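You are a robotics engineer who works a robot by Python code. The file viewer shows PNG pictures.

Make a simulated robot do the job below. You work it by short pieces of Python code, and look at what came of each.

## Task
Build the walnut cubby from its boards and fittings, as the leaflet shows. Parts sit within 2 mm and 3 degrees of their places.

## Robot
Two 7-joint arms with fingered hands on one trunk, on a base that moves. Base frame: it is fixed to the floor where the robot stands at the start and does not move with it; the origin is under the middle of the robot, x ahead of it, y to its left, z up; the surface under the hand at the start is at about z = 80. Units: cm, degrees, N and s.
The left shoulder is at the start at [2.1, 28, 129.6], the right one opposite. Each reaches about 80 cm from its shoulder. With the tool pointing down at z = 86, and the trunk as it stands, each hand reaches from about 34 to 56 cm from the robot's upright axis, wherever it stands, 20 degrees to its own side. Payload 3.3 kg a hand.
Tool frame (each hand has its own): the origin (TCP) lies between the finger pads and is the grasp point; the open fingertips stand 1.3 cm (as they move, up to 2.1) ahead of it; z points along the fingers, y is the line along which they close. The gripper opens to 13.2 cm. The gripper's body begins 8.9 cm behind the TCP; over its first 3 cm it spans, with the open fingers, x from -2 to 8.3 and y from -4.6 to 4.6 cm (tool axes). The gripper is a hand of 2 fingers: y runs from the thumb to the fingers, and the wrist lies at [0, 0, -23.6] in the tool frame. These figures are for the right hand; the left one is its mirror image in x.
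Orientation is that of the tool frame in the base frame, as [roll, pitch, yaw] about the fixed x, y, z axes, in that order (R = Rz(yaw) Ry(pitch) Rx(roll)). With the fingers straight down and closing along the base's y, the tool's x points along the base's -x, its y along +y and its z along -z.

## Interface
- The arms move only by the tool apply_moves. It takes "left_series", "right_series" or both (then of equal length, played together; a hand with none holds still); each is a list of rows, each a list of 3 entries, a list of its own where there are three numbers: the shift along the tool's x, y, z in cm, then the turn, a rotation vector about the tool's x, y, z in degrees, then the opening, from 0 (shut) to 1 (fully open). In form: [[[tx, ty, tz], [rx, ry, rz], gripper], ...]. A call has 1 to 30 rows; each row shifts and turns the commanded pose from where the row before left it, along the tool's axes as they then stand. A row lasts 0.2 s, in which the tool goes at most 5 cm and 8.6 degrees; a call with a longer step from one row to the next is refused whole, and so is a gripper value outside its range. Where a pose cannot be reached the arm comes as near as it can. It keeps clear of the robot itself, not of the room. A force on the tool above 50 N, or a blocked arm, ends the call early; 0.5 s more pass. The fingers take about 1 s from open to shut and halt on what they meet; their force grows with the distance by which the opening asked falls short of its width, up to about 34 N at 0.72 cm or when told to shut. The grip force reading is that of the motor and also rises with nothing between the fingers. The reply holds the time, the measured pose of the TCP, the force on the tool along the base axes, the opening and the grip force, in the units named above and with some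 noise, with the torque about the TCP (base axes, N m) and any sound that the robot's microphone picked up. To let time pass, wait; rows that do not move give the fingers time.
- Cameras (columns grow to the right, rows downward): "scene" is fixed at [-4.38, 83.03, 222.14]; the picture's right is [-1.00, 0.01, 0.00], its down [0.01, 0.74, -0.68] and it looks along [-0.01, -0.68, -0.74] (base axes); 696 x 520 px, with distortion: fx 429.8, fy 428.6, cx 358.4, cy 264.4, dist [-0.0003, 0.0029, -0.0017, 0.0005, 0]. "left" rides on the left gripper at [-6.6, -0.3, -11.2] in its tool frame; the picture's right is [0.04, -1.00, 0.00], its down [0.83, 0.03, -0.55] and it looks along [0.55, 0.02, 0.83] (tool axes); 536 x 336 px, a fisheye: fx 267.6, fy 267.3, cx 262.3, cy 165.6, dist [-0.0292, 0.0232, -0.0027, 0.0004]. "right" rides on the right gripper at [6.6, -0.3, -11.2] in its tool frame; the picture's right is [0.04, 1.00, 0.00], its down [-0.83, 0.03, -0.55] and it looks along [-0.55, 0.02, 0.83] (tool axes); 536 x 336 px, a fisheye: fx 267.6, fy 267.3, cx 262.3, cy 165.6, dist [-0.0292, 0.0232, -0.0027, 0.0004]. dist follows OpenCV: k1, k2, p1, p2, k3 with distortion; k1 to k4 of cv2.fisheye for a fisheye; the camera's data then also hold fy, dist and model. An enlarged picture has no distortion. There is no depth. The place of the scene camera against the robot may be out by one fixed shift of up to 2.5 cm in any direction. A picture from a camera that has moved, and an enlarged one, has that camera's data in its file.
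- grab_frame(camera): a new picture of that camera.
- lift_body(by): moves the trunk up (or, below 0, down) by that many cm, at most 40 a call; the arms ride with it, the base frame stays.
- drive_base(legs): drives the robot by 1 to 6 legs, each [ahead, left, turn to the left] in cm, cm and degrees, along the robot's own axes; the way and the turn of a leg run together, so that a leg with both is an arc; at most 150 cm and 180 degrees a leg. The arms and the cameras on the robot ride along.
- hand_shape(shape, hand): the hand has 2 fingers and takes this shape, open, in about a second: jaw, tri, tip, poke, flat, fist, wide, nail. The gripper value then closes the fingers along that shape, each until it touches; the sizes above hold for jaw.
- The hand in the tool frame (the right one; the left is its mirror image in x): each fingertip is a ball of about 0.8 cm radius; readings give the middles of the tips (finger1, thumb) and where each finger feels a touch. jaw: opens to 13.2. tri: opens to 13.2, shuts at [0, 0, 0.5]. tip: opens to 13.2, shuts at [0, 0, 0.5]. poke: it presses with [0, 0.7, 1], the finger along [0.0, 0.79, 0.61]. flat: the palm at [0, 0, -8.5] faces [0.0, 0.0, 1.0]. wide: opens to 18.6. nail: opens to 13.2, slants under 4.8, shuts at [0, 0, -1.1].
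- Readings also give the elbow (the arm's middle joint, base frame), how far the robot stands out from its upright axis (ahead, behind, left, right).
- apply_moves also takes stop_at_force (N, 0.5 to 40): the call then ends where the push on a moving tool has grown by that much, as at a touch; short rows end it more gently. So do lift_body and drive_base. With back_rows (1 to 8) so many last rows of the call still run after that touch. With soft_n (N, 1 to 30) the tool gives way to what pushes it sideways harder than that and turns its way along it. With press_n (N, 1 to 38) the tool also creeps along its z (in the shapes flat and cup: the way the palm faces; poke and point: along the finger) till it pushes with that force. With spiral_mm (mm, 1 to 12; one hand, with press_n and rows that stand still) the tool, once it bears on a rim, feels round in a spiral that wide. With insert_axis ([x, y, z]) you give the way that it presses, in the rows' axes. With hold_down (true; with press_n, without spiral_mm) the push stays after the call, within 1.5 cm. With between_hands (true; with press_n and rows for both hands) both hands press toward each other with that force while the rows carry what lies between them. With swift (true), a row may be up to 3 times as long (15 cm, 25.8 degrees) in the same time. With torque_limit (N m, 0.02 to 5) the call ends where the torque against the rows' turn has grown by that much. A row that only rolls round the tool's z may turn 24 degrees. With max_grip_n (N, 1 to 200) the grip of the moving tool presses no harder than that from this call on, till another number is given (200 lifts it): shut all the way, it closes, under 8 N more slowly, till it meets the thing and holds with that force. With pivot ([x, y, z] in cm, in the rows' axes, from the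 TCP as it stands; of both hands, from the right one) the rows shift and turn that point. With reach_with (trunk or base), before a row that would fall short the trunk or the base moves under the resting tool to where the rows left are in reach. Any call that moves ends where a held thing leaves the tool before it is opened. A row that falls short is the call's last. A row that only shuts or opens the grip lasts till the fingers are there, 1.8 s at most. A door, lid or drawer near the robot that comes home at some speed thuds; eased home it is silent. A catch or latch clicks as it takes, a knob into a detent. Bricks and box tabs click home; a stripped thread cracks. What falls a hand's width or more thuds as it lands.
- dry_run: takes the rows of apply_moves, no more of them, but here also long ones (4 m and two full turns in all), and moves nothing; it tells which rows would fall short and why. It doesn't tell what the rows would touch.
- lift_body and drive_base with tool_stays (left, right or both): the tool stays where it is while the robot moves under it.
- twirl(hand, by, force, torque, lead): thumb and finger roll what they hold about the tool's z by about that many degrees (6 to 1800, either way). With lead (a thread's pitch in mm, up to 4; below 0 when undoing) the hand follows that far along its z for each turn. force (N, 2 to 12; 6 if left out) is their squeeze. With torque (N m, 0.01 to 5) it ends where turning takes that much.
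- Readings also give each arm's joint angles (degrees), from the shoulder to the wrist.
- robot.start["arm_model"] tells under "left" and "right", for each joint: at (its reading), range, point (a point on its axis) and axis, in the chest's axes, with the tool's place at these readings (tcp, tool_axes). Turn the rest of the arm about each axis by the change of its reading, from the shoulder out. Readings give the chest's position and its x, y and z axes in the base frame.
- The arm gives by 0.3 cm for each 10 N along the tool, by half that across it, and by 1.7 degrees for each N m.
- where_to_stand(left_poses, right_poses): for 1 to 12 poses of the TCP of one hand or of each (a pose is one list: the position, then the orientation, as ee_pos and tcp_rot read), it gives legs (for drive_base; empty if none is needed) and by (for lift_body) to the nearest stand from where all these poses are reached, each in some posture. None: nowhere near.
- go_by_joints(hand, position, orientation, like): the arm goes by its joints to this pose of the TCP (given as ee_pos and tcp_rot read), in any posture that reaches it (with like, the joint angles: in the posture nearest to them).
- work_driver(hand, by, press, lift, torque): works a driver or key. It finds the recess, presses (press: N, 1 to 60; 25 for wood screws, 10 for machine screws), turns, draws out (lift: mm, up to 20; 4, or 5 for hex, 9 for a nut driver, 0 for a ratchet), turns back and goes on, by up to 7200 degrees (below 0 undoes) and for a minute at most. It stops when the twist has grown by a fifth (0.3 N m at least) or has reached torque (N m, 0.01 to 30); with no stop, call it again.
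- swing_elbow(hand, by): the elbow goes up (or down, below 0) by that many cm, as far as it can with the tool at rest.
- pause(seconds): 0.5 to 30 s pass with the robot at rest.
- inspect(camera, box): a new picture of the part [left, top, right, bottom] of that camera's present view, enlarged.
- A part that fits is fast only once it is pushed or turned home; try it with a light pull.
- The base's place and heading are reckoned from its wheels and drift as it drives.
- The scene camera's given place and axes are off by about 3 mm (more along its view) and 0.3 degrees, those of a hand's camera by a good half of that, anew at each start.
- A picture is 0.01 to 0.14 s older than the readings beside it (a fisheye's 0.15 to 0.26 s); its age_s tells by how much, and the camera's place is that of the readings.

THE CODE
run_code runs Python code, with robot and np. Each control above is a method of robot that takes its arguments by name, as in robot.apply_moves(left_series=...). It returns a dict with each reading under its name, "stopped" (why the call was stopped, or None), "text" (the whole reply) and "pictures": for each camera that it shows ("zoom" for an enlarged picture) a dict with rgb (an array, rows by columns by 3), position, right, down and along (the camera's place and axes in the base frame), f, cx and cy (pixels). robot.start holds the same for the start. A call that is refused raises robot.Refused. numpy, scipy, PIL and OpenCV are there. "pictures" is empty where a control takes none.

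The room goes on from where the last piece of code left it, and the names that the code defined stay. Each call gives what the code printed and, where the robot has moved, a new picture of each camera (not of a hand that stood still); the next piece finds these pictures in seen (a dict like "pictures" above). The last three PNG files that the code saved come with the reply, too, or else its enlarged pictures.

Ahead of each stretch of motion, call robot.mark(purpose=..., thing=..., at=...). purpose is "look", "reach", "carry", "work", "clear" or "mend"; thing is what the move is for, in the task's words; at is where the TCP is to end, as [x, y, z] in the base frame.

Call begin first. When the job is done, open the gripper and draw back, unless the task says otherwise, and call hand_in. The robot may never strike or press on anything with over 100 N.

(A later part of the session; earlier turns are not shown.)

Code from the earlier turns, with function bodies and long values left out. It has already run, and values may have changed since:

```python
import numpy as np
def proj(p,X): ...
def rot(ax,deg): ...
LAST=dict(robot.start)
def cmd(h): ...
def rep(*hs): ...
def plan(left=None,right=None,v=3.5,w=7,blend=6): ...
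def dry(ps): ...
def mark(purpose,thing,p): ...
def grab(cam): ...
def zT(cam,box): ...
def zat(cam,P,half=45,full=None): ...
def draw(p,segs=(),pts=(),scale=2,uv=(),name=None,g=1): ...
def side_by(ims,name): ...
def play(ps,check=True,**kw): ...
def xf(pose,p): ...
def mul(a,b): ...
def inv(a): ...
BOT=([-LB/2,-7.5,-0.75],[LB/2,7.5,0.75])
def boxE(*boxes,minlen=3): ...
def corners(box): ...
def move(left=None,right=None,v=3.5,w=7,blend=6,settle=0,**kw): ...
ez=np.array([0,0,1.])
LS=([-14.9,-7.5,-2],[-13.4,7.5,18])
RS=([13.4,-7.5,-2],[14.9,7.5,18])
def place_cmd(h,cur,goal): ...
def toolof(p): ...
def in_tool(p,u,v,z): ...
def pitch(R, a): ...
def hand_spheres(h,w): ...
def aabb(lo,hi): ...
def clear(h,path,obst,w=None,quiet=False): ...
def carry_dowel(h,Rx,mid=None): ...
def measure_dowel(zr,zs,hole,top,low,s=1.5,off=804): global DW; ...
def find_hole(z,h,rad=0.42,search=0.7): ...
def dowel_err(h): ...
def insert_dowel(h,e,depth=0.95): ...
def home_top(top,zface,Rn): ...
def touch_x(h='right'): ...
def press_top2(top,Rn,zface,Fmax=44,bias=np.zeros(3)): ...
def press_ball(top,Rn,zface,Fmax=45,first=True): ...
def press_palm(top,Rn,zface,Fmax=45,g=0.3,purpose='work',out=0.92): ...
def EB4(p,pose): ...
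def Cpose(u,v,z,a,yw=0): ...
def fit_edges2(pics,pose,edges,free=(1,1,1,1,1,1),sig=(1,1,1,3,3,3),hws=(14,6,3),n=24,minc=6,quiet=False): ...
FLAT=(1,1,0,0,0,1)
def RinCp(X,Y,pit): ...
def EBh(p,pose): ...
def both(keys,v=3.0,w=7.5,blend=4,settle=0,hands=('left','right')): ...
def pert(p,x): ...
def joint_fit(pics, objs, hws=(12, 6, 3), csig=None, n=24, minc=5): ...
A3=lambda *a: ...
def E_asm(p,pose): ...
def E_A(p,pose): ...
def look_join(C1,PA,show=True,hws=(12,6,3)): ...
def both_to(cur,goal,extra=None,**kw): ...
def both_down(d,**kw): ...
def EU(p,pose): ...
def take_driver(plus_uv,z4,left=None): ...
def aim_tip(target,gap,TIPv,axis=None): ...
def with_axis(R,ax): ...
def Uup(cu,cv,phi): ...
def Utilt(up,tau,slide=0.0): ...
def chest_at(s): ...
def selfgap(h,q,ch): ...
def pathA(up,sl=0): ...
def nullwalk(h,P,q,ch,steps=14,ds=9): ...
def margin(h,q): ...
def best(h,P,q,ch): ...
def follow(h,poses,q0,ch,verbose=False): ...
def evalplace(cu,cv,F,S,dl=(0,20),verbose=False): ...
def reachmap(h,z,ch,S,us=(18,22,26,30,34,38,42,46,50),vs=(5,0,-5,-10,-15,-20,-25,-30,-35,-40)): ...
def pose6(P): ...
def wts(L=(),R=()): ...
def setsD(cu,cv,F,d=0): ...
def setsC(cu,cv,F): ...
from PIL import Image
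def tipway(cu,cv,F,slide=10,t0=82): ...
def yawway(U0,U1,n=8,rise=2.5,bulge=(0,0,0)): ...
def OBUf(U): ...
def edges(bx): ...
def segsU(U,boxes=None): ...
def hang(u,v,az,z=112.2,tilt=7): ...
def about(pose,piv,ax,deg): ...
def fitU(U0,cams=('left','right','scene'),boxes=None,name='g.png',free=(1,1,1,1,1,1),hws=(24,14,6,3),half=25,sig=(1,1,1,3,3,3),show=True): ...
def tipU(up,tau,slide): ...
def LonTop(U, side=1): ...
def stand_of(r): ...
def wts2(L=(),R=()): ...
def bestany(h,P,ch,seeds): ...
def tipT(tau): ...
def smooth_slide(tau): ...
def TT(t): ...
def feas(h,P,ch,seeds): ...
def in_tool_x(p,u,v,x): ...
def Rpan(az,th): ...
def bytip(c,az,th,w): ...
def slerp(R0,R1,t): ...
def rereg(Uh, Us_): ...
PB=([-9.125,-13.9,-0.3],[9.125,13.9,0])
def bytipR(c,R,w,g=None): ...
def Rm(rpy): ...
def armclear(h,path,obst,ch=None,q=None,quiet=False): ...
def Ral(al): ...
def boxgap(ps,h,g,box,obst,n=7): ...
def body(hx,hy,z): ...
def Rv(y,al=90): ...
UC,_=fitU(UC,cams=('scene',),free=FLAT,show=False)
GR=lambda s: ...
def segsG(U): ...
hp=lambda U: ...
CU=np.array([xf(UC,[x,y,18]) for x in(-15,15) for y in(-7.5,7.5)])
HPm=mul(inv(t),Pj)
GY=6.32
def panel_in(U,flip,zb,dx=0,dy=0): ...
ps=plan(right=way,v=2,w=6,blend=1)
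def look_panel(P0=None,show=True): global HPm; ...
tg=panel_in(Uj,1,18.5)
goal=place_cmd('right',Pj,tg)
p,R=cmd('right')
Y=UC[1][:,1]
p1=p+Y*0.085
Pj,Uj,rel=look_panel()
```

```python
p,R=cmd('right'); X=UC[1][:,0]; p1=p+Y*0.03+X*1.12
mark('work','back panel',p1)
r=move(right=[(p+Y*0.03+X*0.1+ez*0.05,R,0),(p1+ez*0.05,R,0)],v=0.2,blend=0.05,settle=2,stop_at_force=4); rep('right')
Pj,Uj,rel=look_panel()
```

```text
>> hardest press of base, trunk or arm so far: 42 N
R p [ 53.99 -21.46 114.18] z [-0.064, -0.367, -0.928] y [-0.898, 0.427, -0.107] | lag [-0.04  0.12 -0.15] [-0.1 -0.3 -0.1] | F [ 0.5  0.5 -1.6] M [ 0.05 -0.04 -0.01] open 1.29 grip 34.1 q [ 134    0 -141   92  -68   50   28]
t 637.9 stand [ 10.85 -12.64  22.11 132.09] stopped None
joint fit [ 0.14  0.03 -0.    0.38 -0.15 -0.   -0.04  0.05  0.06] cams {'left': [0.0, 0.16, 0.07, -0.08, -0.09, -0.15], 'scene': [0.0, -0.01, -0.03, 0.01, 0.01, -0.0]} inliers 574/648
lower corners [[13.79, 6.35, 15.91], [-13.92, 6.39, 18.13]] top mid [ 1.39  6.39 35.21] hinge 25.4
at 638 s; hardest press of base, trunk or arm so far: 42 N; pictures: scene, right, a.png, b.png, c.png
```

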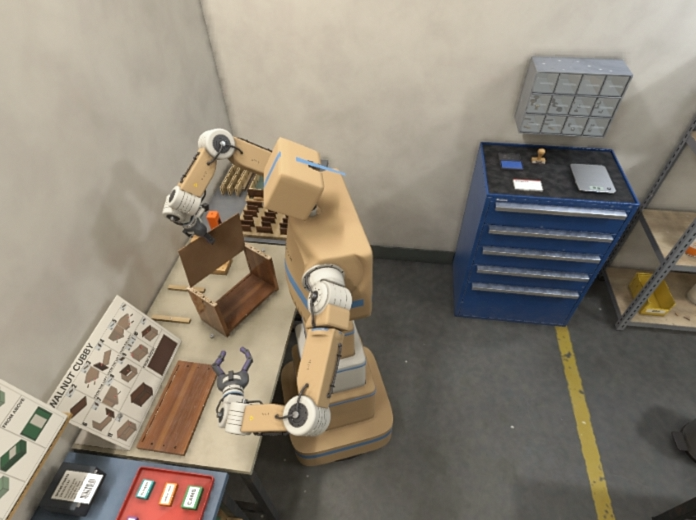

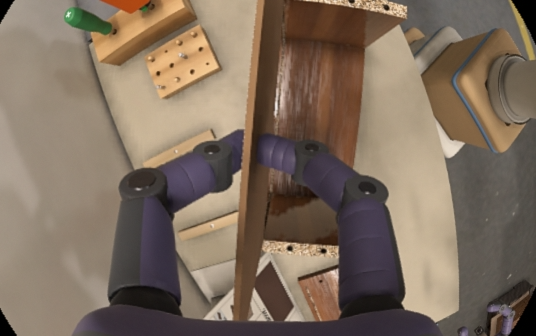

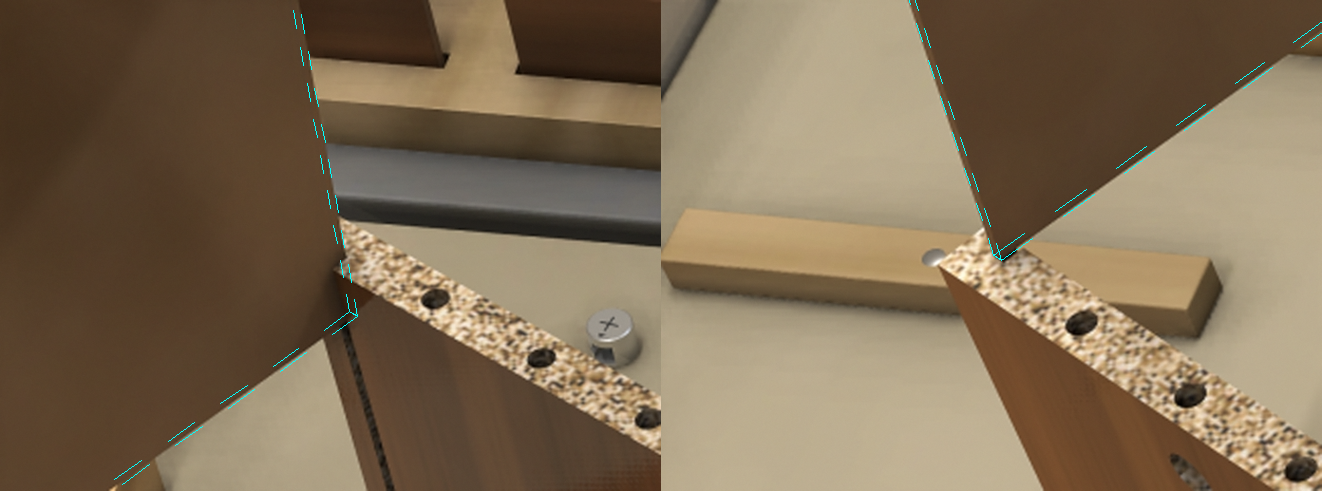

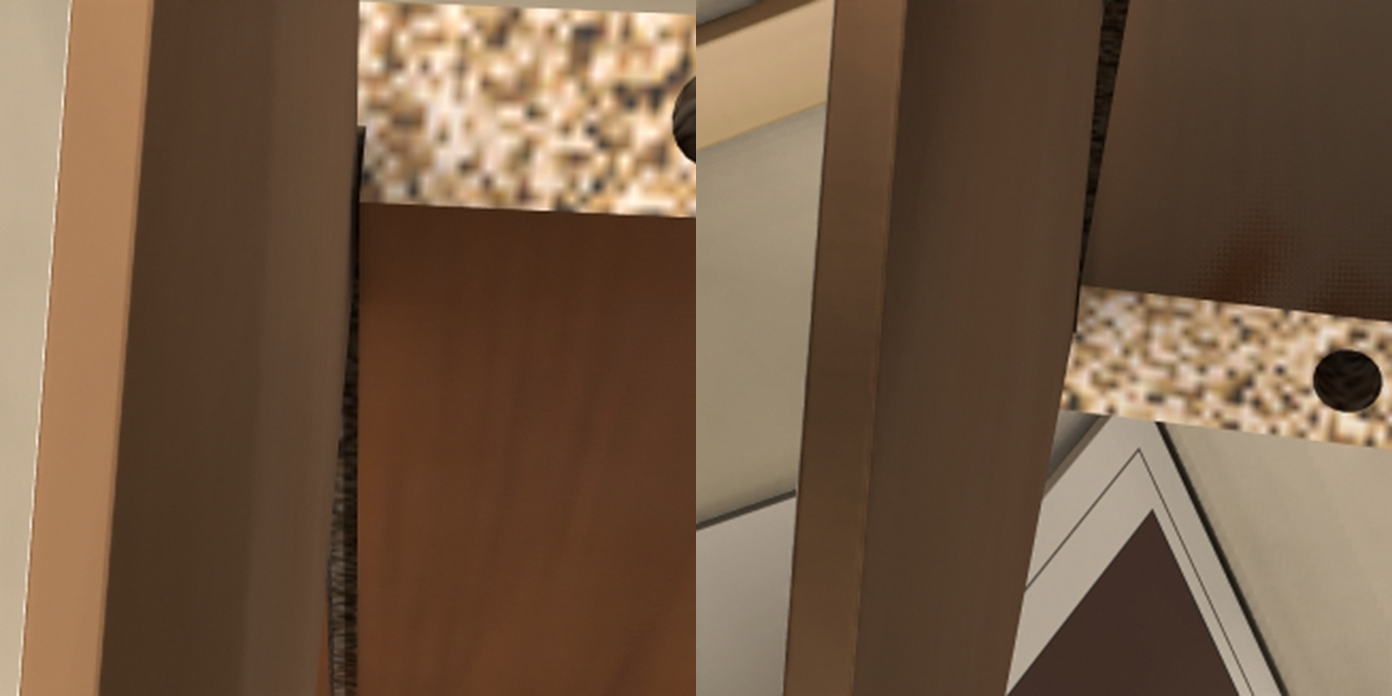

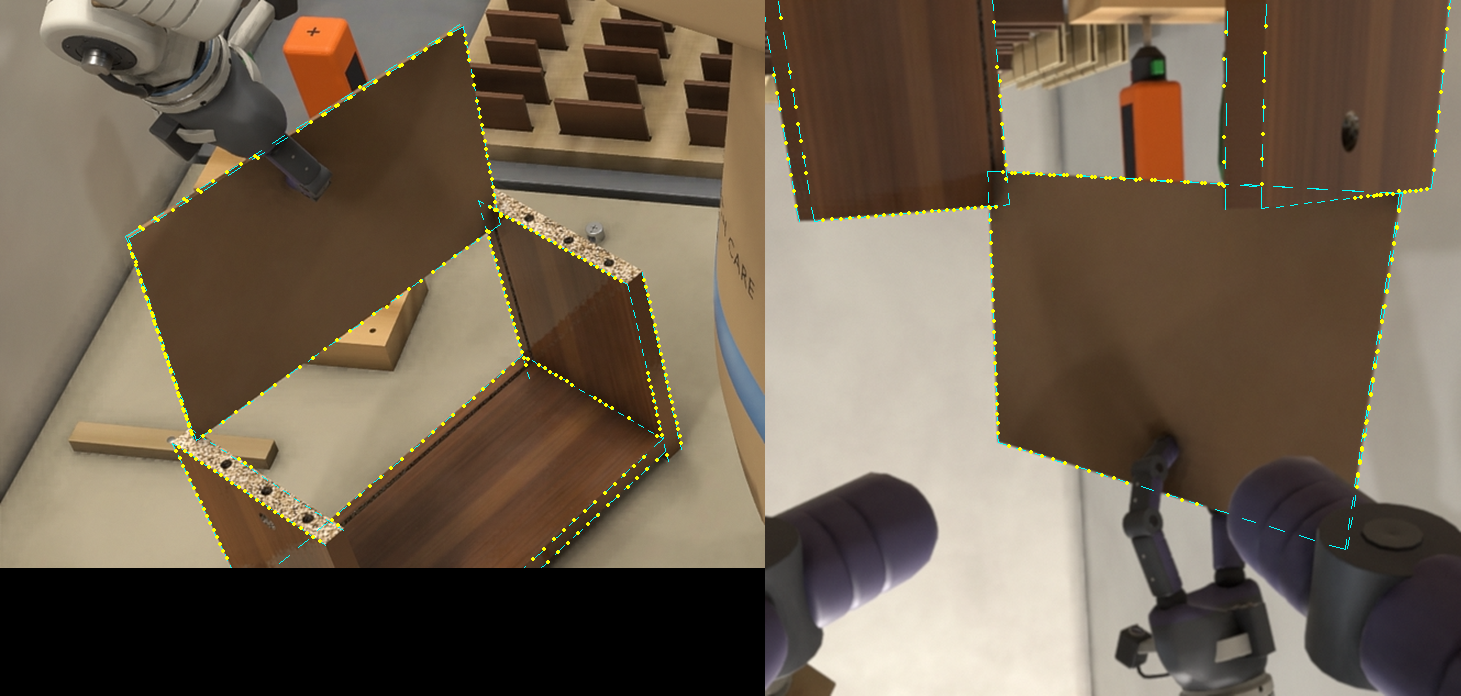

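```python
pin=inv(HPm)[0]   # pinch point in the panel frame
c0=cmd('right'); pv=xf(Uj,[13.9,GY,18]); Y=Uj[1][:,1]
c1=about(c0,pv,Y,-2.2); P1_=about(Pj,pv,Y,-2.2); print([xf(mul(inv(Uj),P1_),[9.125,y,-0.15]).round(2) for y in(13.9,-13.9)])
def level_cmd(zb,Rh): 
    tg=panel_in(Uj,1,zb); return (c0[0]+xf(tg,pin)-xf(Pj,pin),Rh,0)
c2=level_cmd(15.6,c1[1]); c3=level_cmd(14.0,c1[1]); print(Uj[1].T@(c1[0]-c0[0]),Uj[1].T@(c2[0]-c0[0]))
mark('work','back panel',level_cmd(0.25,c1[1])[0])
r=move(right=[c1+(0,),c2,c3],v=0.3,w=0.6,blend=0.1,settle=1,stop_at_force=5); rep('right')
Pj,Uj,rel=look_panel()
```

```text
[array([13.87,  6.35, 15.9 ]), array([-13.91,   6.39,  17.06])]
[-0.54  0.   -0.56] [-1.14 -0.07 -1.5 ]
>> hardest press of base, trunk or arm so far: 42 N
>> stopped in row 14 (right hand): the force on the tool changed by as much as was asked; the commanded pose now lies on the row's line, as far along as the tool got
R p [ 54.58 -20.51 111.72] z [-0.08, -0.393, -0.916] y [-0.9, 0.424, -0.103] | lag [0. 0. 0.] [0. 0. 0.] | F [-0.1 -0.7 -0.1] M [ 0.11 -0.04 -0.02] open 1.28 grip 33.9 q [ 128   -4 -143   86  -67   51   27]
t 641.3 stand [ 10.85 -12.64  22.11 132.09] stopped stopped in row 14 (right hand): the force on the tool changed by as much as was asked; the commanded pose now lies on the row's line, as far along as the tool got
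joint fit [ 0.13 -0.09 -0.57 -0.72  0.81 -0.2  -0.03  0.04  0.08] cams {'left': [0.02, 0.15, 0.09, -0.07, -0.03, -0.12], 'scene': [0.0, -0.01, -0.02, 0.01, 0.0, -0.0]} inliers 396/422
lower corners [[13.34, 6.28, 13.62], [-14.45, 6.42, 14.37]] top mid [-0.07  6.51 32.23] hinge 24.3
at 641 s; hardest press of base, trunk or arm so far: 42 N; pictures: scene, right, a.png, b.png, c.png
```

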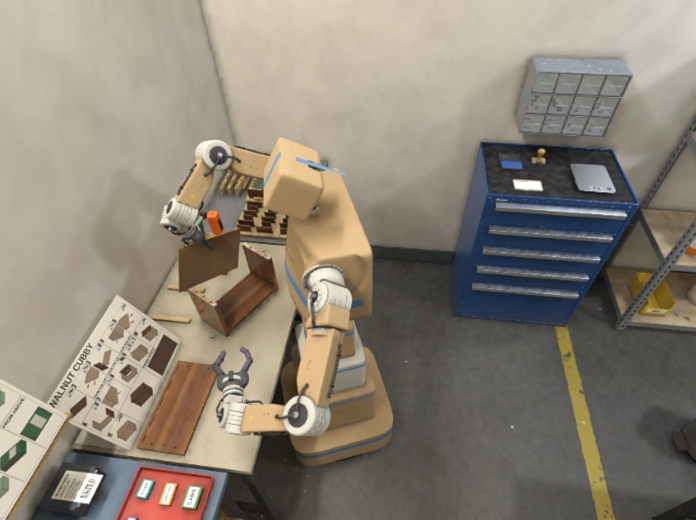

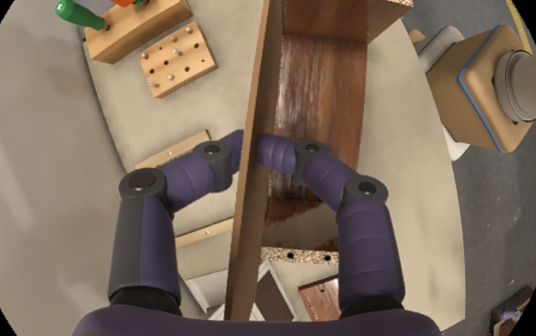

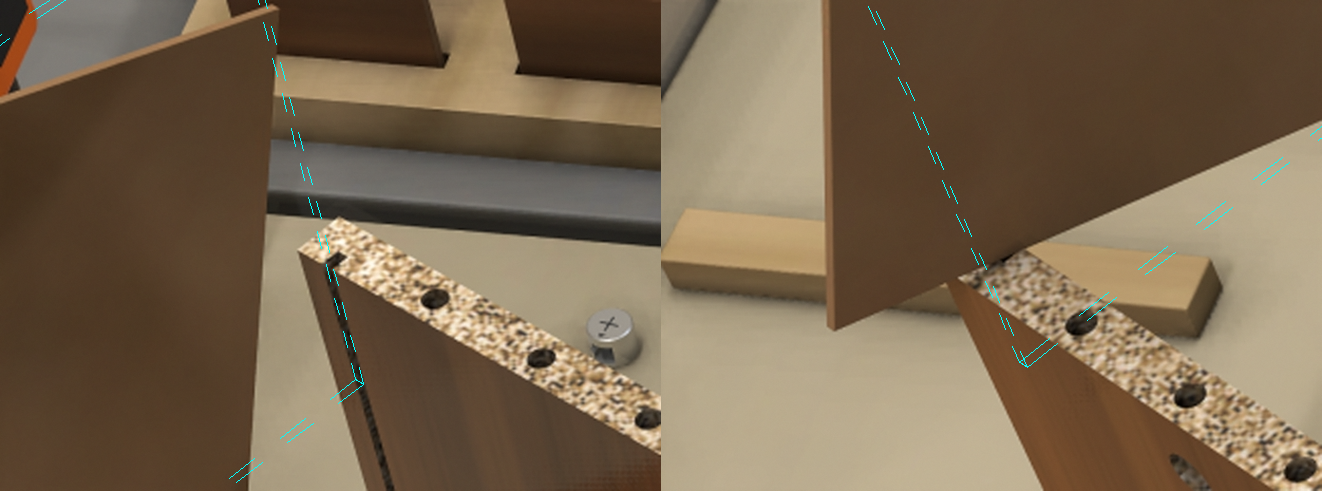

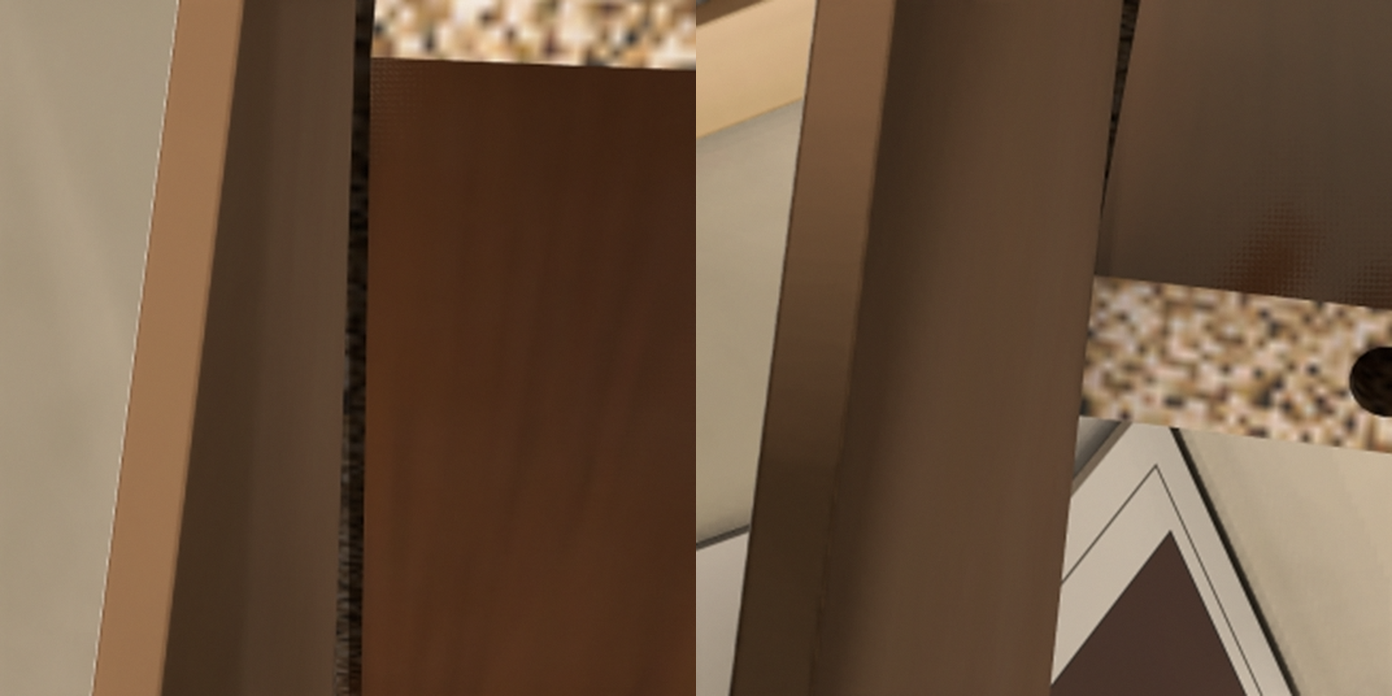

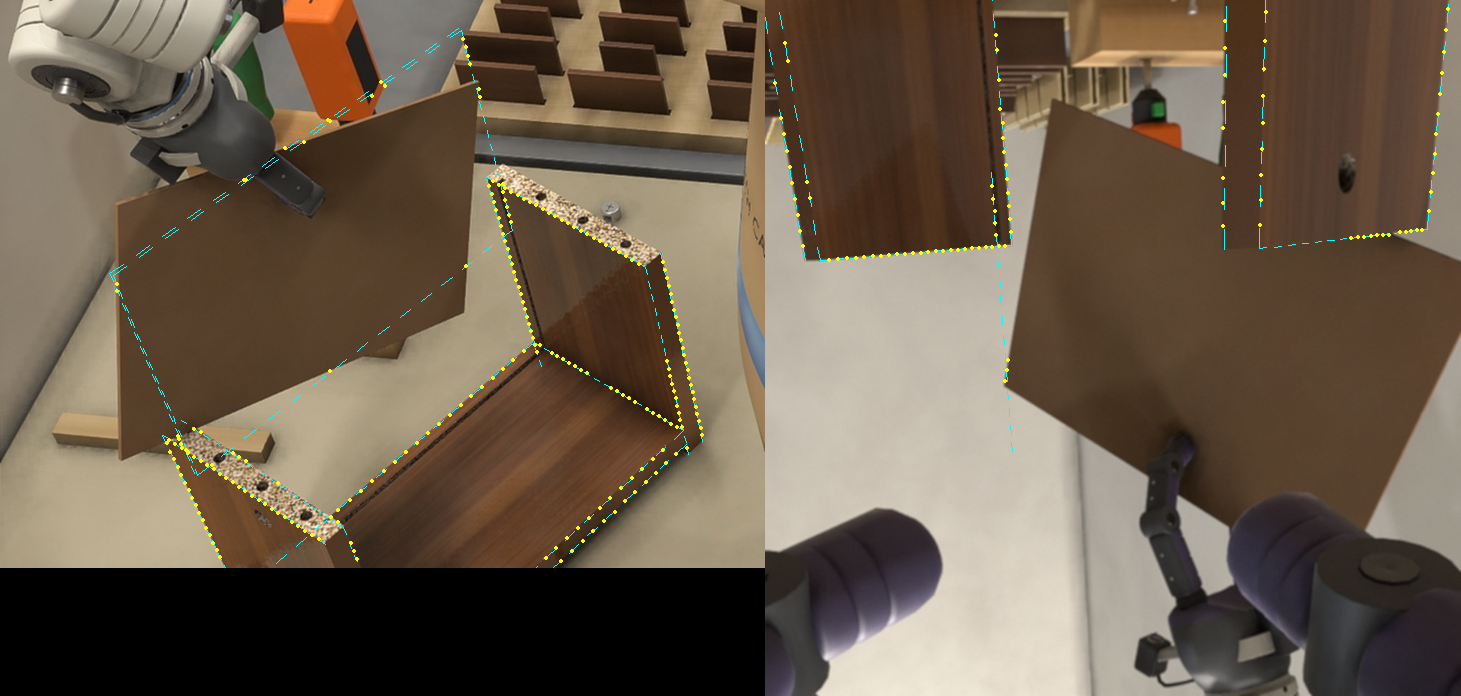

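```python
t=toolof(grab('right')); P0=about(mul(t,HPm),t[0],Y,17.5)
print([xf(mul(inv(Uj),P0),[9.125,y,-0.15]).round(1) for y in(13.9,-13.9)])
C=np.array([xf(P0,c) for c in corners(PB)]); zs=zat('scene',np.vstack([C,CU]),4); zl=zat('left',np.vstack([C,CU]),6)
P5,ms=fit_edges2([zs,zl],P0,boxE(PB),hws=(40,24,12,6,3),sig=(2,2,2,6,6,6))
Pj,Uj,rel=look_panel(P5); print('tool in panel',inv(HPm),LAST['right_fingertips'],LAST.get('right_touch'))
```

```text
[array([7.8, 6.3, 9.9]), array([-18.5,   6.4,  18.9])]
fit: d [-0.   -0.24  0.36  1.33 -0.89 -0.08] inliers 234/234
joint fit [-0.17  0.18  0.17 -0.04  0.12  0.   -0.05  0.06  0.09] cams {'left': [0.02, 0.17, 0.07, -0.09, -0.06, -0.16], 'scene': [0.0, -0.02, -0.03, 0.01, 0.01, -0.0]} inliers 668/692
lower corners [[7.6, 6.19, 10.13], [-18.43, 6.36, 19.88]] top mid [ 0.99  6.41 32.09] hinge 43.3
tool in panel (array([-5.94, -1.61,  0.23]), array([[-0.69,  0.08,  0.72],
       [ 0.73,  0.09,  0.68],
       [-0.01,  0.99, -0.12]])) [[-0.07, 0.3, 0.03], [0.05, -0.89, 0.23]] [[-0.04, -0.09, -0.03], [-0.05, -0.38, 0.16]]
at 641 s; hardest press of base, trunk or arm so far: 42 N; pictures: a.png, b.png, c.png
```

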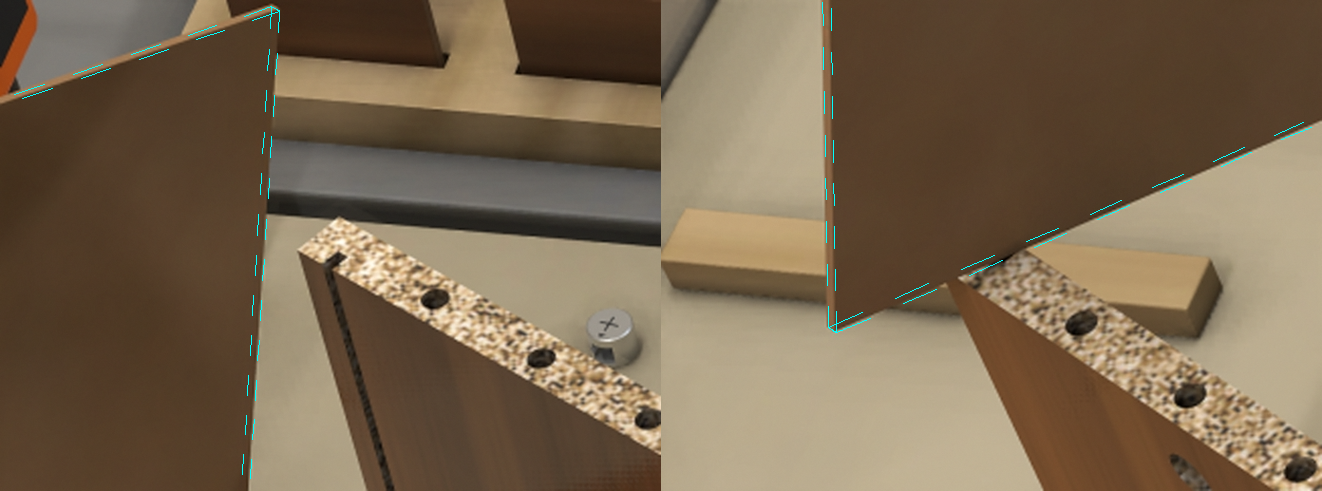

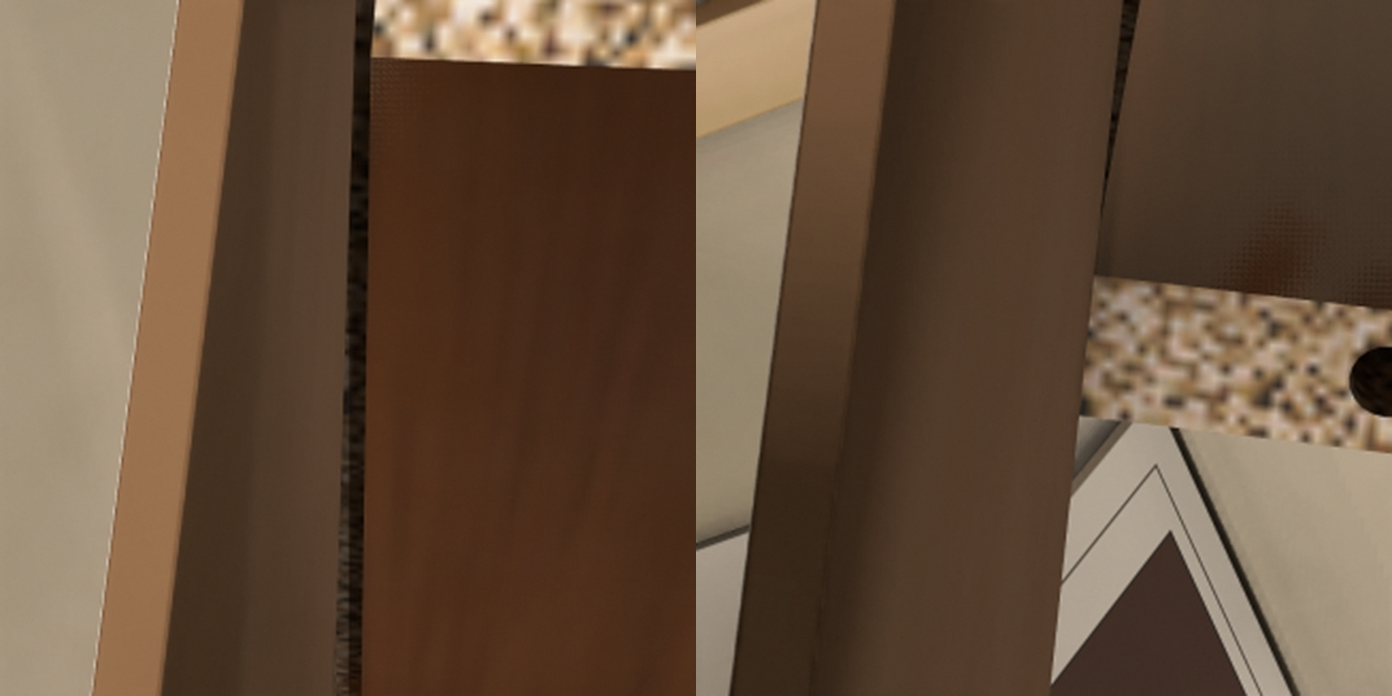

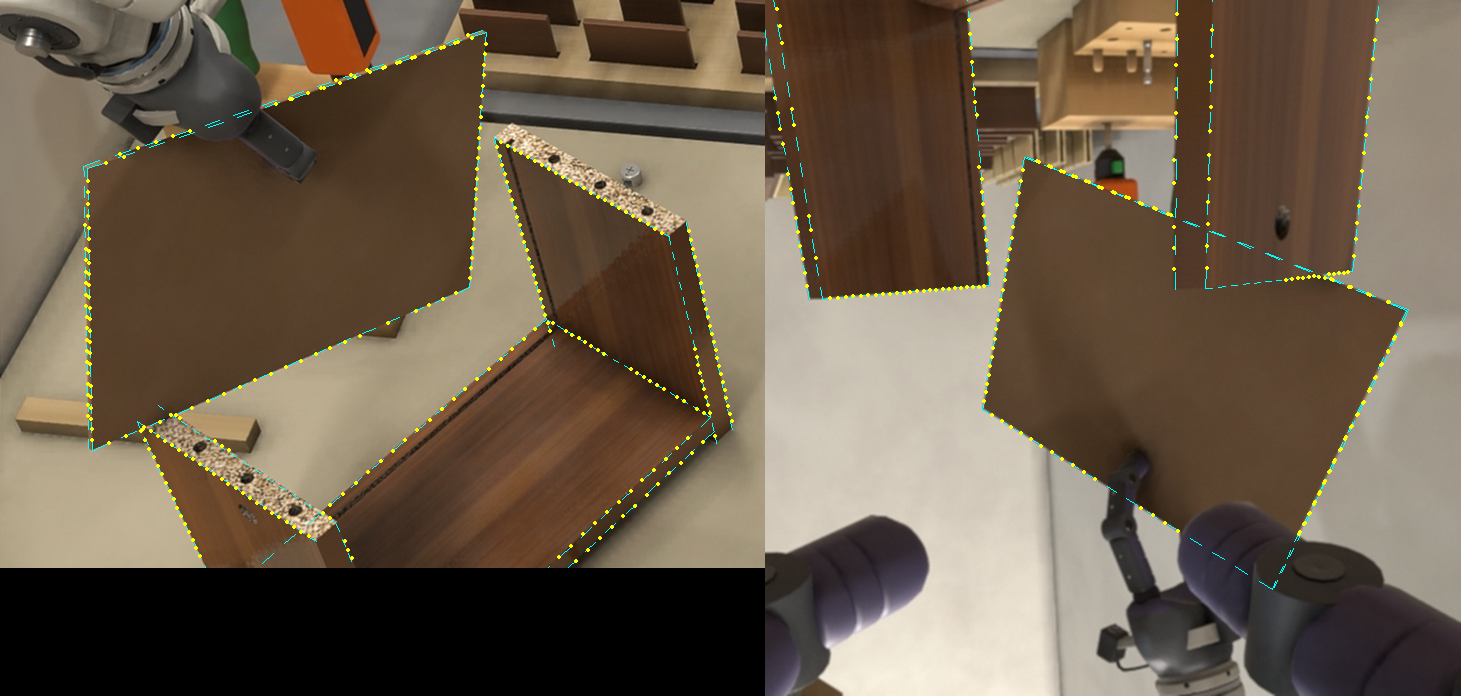

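```python
X,Y=Uj[1][:,0],Uj[1][:,1]; c0=cmd('right'); pin=inv(HPm)[0]; pn=xf(Pj,pin); off=c0[0]-pn
cA=xf(Pj,[9.125,13.2,-0.15]); fulc=xf(Uj,[14.9,5.6,18.0]); d=fulc-cA; print(Uj[1].T@d)
way=[(c0[0]+ez*5+X*0.5,c0[1],0),(c0[0]+d+ez*1.6-X*3.5,c0[1],0),(c0[0]+d+ez*1.3,c0[1],0),(c0[0]+d+ez*0.1,c0[1],0)]
ps=plan(right=way,v=1.8,blend=1.2); boxgap({'right':ps['right'][:-2]},'right',HPm,PB,OBUf(Uj),n=29)
arc=[]
for s_ in np.linspace(0,1,17)[1:]:
    k=3*s_**2-2*s_**3; pn2=fulc+rot(Y,-20.0*k+1e-9)@(pn+d-fulc); arc.append((pn2+off,rot(Y,20*k+1e-9)@c0[1],0))
full={'right':ps['right']+arc+[arc[-1]]}; dry(full)
mark('mend','back panel',arc[-1][0]); play(full); rep('right')
t=toolof(grab('right')); P0=about((Pj[0]+d,Pj[1]),fulc,Y,-20)
C=np.array([xf(P0,c) for c in corners(PB)]); zs=zat('scene',np.vstack([C,CU]),8); zl=zat('left',np.vstack([C,CU]),10)
P5,ms=fit_edges2([zs,zl],P0,boxE(PB),hws=(40,24,12,6,3),sig=(2,2,2,6,6,6))
Pj,Uj,rel=look_panel(P5); print('tool in panel',inv(HPm),LAST['right_fingertips'],LAST.get('right_touch'))
```

```text
[ 7.96 -0.6   7.63]
held {'B': (0.7, 0), 'A': (1.1, 8)}
dry(28): every row is in reach
right fingertips at the last pose, as now bent (base frame): [[50.2, -28.7, 115.3], [51.1, -29.4, 115.2]]
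>> hardest press of base, trunk or arm so far: 42 N
R p [ 53.03 -21.78 115.27] z [0.072, -0.103, -0.992] y [-0.881, 0.461, -0.111] | lag [-0.14  0.09  0.02] [-0.3  0.4 -0.3] | F [ 0.4 -0.  -0.3] M [-0.08  0.05  0.  ] open 1.29 grip 34.2 q [ 138   23 -126  114  -67   31   42]
t 647.5 stand [ 10.85 -12.64  22.11 132.16] stopped None
fit: d [ 0.03 -0.25 -0.15  0.05  0.22  0.17] inliers 244/253
joint fit [-0.18  0.2   0.18 -0.    0.06 -0.06 -0.03  0.06  0.07] cams {'left': [-0.0, 0.15, 0.09, -0.07, -0.08, -0.15], 'scene': [0.0, -0.02, -0.03, 0.01, 0.01, -0.0]} inliers 565/625
lower corners [[15.74, 5.46, 18.05], [-12.06, 5.57, 18.27]] top mid [ 1.98  5.73 36.41] hinge 3.7
tool in panel (array([-6.01, -1.59,  0.18]), array([[-0.06,  0.12,  0.99],
       [ 1.  ,  0.02,  0.06],
       [-0.01,  0.99, -0.13]])) [[-0.07, 0.3, 0.03], [0.05, -0.89, 0.23]] [[-0.05, -0.04, 0.04], [0.06, -0.4, 0.08]]
at 648 s; hardest press of base, trunk or arm so far: 42 N; pictures: scene, right, a.png, b.png, c.png
```

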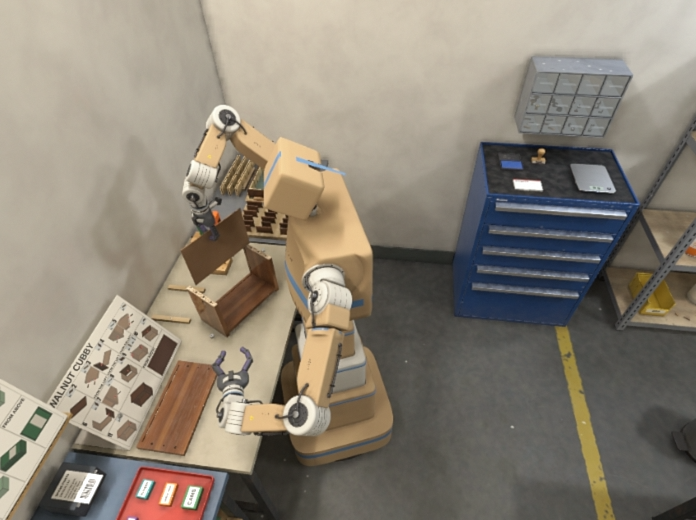

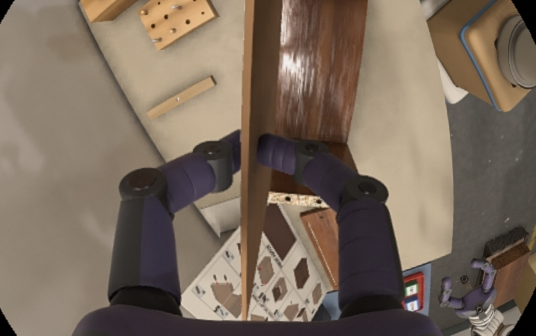

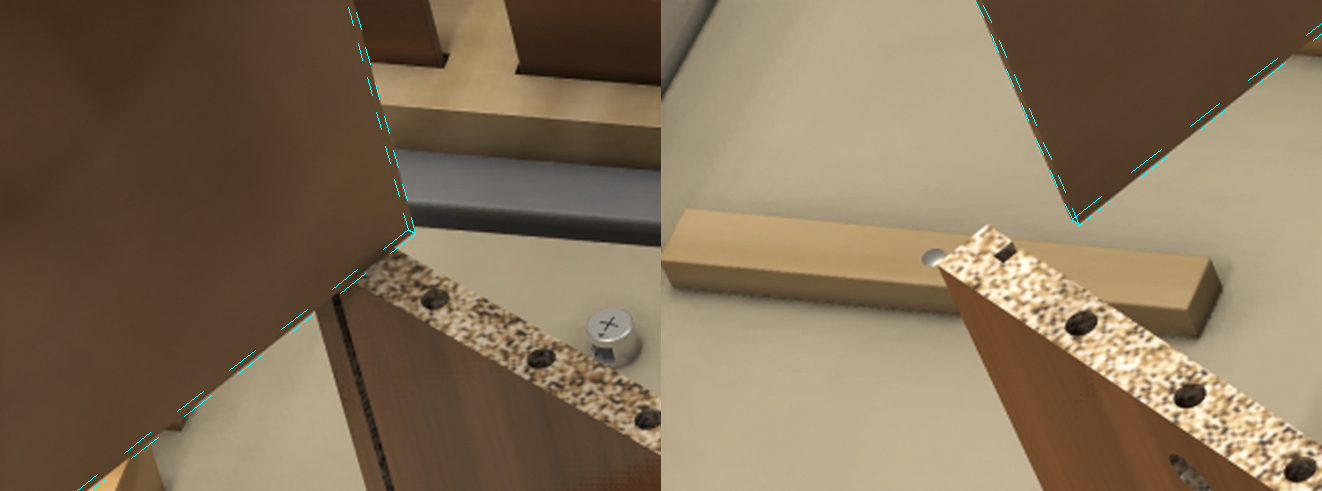

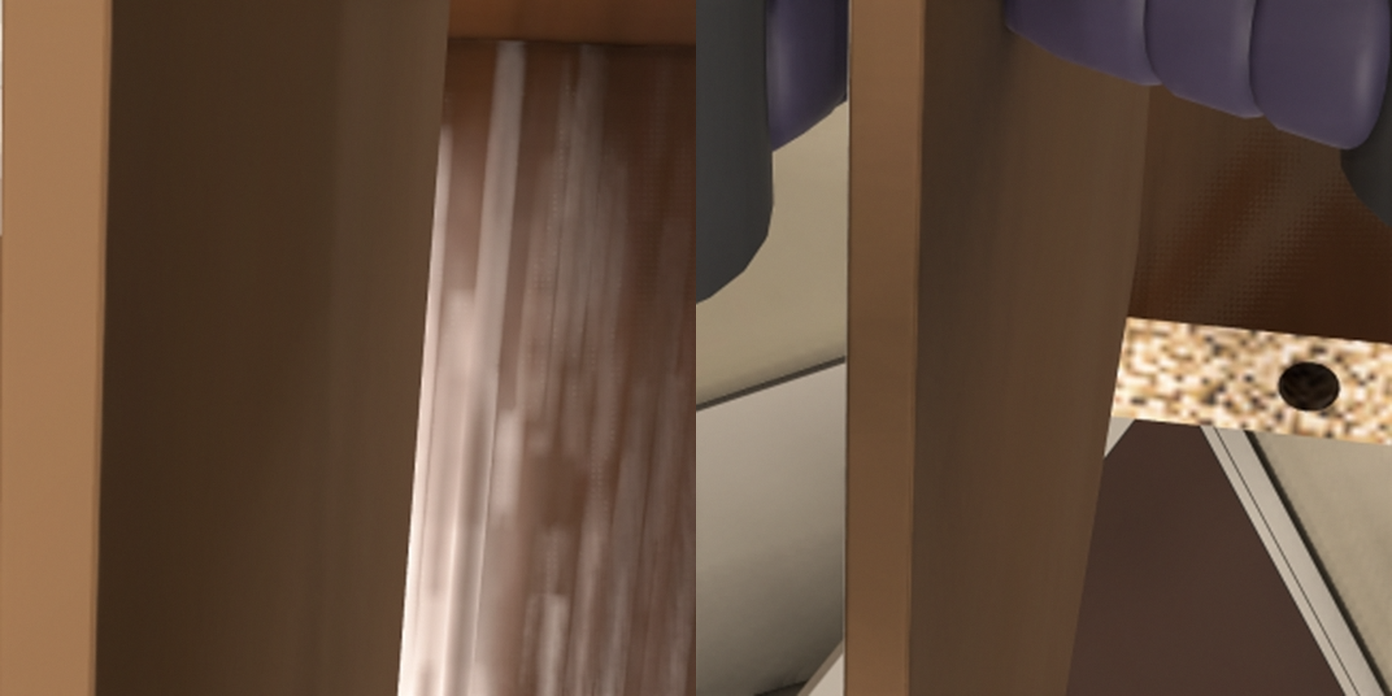

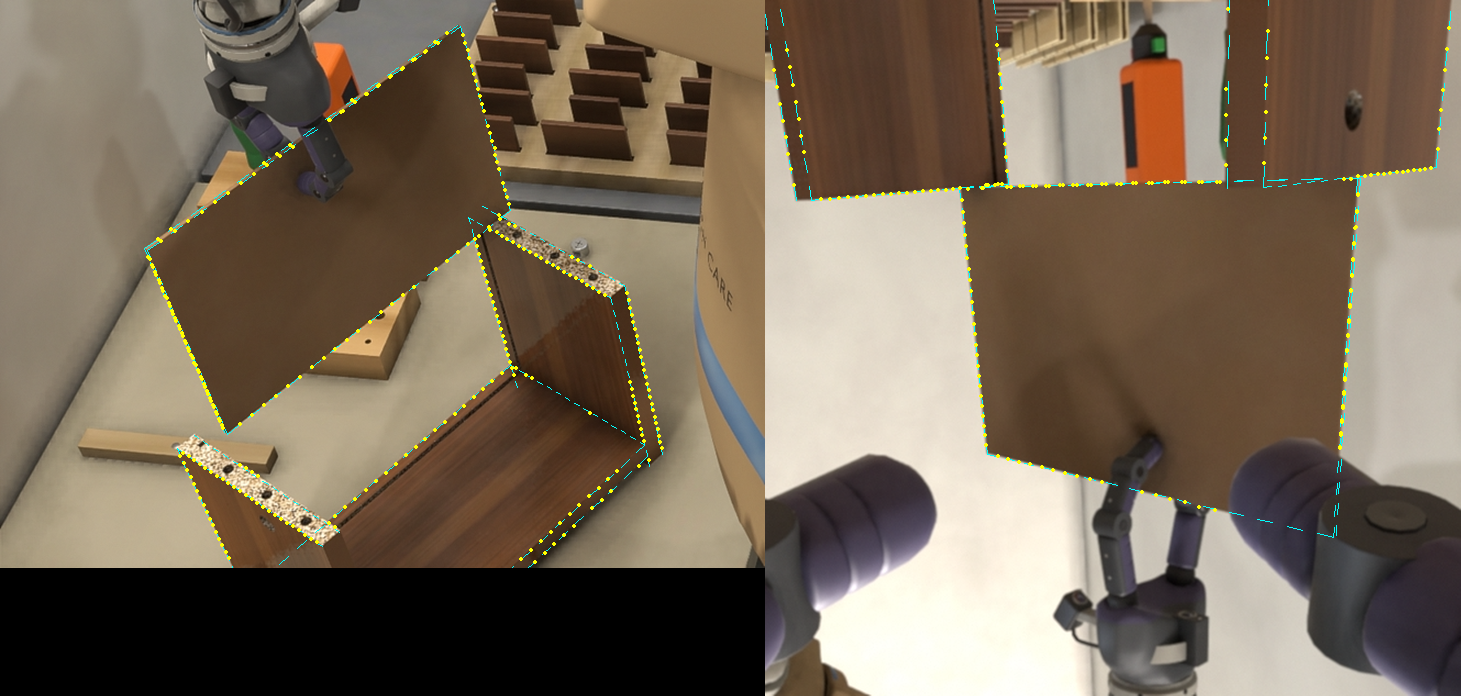

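```python
def look2(P0=None):
    global HPm
    gr=grab('right'); t=toolof(gr); P0=P0 or mul(t,HPm); C=np.array([xf(P0,c) for c in corners(PB)])
    zs=zat('scene',np.vstack([C,CU]),4); zl=zat('left',np.vstack([C,CU]),6)
    cA,cB=xf(UC,[13.8,GY,18.0]),xf(UC,[-13.8,GY,18.0])
    sA=zat('scene',[cA],7); sB=zat('scene',[cB],7); rB=zat('right',[cB],20,gr); rA=zT('right',[185,0,345,4])
    (Pj,Uj),ims,_=joint_fit([zs,zl,sA,sB],[(P0,boxE(PB),(1,1,1,1,1,1),(1,1,1,3,3,3)),(UC,boxE(LS,RS,BOT),FLAT,(.1,.1,.1,.1,.1,.2))],hws=(12,6,3))
    HPm=mul(inv(t),Pj); rel=mul(inv(Uj),Pj)
    lows=[xf(rel,[9.125,y,-0.15]) for y in(13.9,-13.9)]; top=xf(rel,[-9.125,0,-0.15]); print('lower corners',np.round(lows,2).tolist(),'top mid',top.round(2),'hinge %.1f'%np.degrees(np.arctan2(inv(HPm)[1][1,2],inv(HPm)[1][0,2])))
    def crop(p,P,r,k):
        u,v=proj(p,P)[0]; return Image.fromarray((255*(p['rgb']/255.)**0.7).astype(np.uint8)).crop((int(u-r),int(v-r),int(u+r),int(v+r))).resize((k,k),Image.LANCZOS)
    side_by([crop(sA,cA,70,700),crop(sB,cB,70,700)],'a.png'); side_by([crop(rA,cA,70,700),crop(rB,cB,130,700)],'b.png')
    return Pj,Uj,rel
tg=panel_in(Uj,1,18.3,dx=0.02); tg=about(tg,xf(Uj,[0,GY,18.3]),Uj[1][:,1],0.6); goal=place_cmd('right',Pj,tg); p,R=cmd('right')
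mark('mend','back panel',goal[0]); move(right=[(p+ez*0.7,R,0),(goal[0]+ez*0.4,goal[1],0),(goal[0],goal[1],0)],v=0.5,w=1.0,blend=0.3,settle=2); rep('right')
Pj,Uj,rel=look2()
```

```text
>> hardest press of base, trunk or arm so far: 42 N
R p [ 54.41 -20.74 115.33] z [0.087, -0.105, -0.991] y [-0.884, 0.45, -0.125] | lag [-0.15 -0.14 -0.06] [-0.3  0.3  0.2] | F [ 0.6  0.2 -1.1] M [-0.05  0.   -0.03] open 1.27 grip 33.7 q [ 137   20 -126  109  -68   32   39]
t 649.6 stand [ 10.85 -12.64  22.11 132.16] stopped None
joint fit [ 0.28  0.08  0.1   1.11  0.26 -0.04 -0.02  0.1   0.01] cams {'left': [-0.01, 0.17, 0.15, -0.02, -0.03, -0.13], 'scene': [0.0, -0.02, -0.03, 0.02, 0.0, -0.0]} inliers 373/408
lower corners [[13.77, 6.57, 17.98], [-14.02, 6.39, 18.7]] top mid [ 0.35  6.75 36.58] hinge 4.5
at 650 s; hardest press of base, trunk or arm so far: 42 N; pictures: scene, right, a.png, b.png
```

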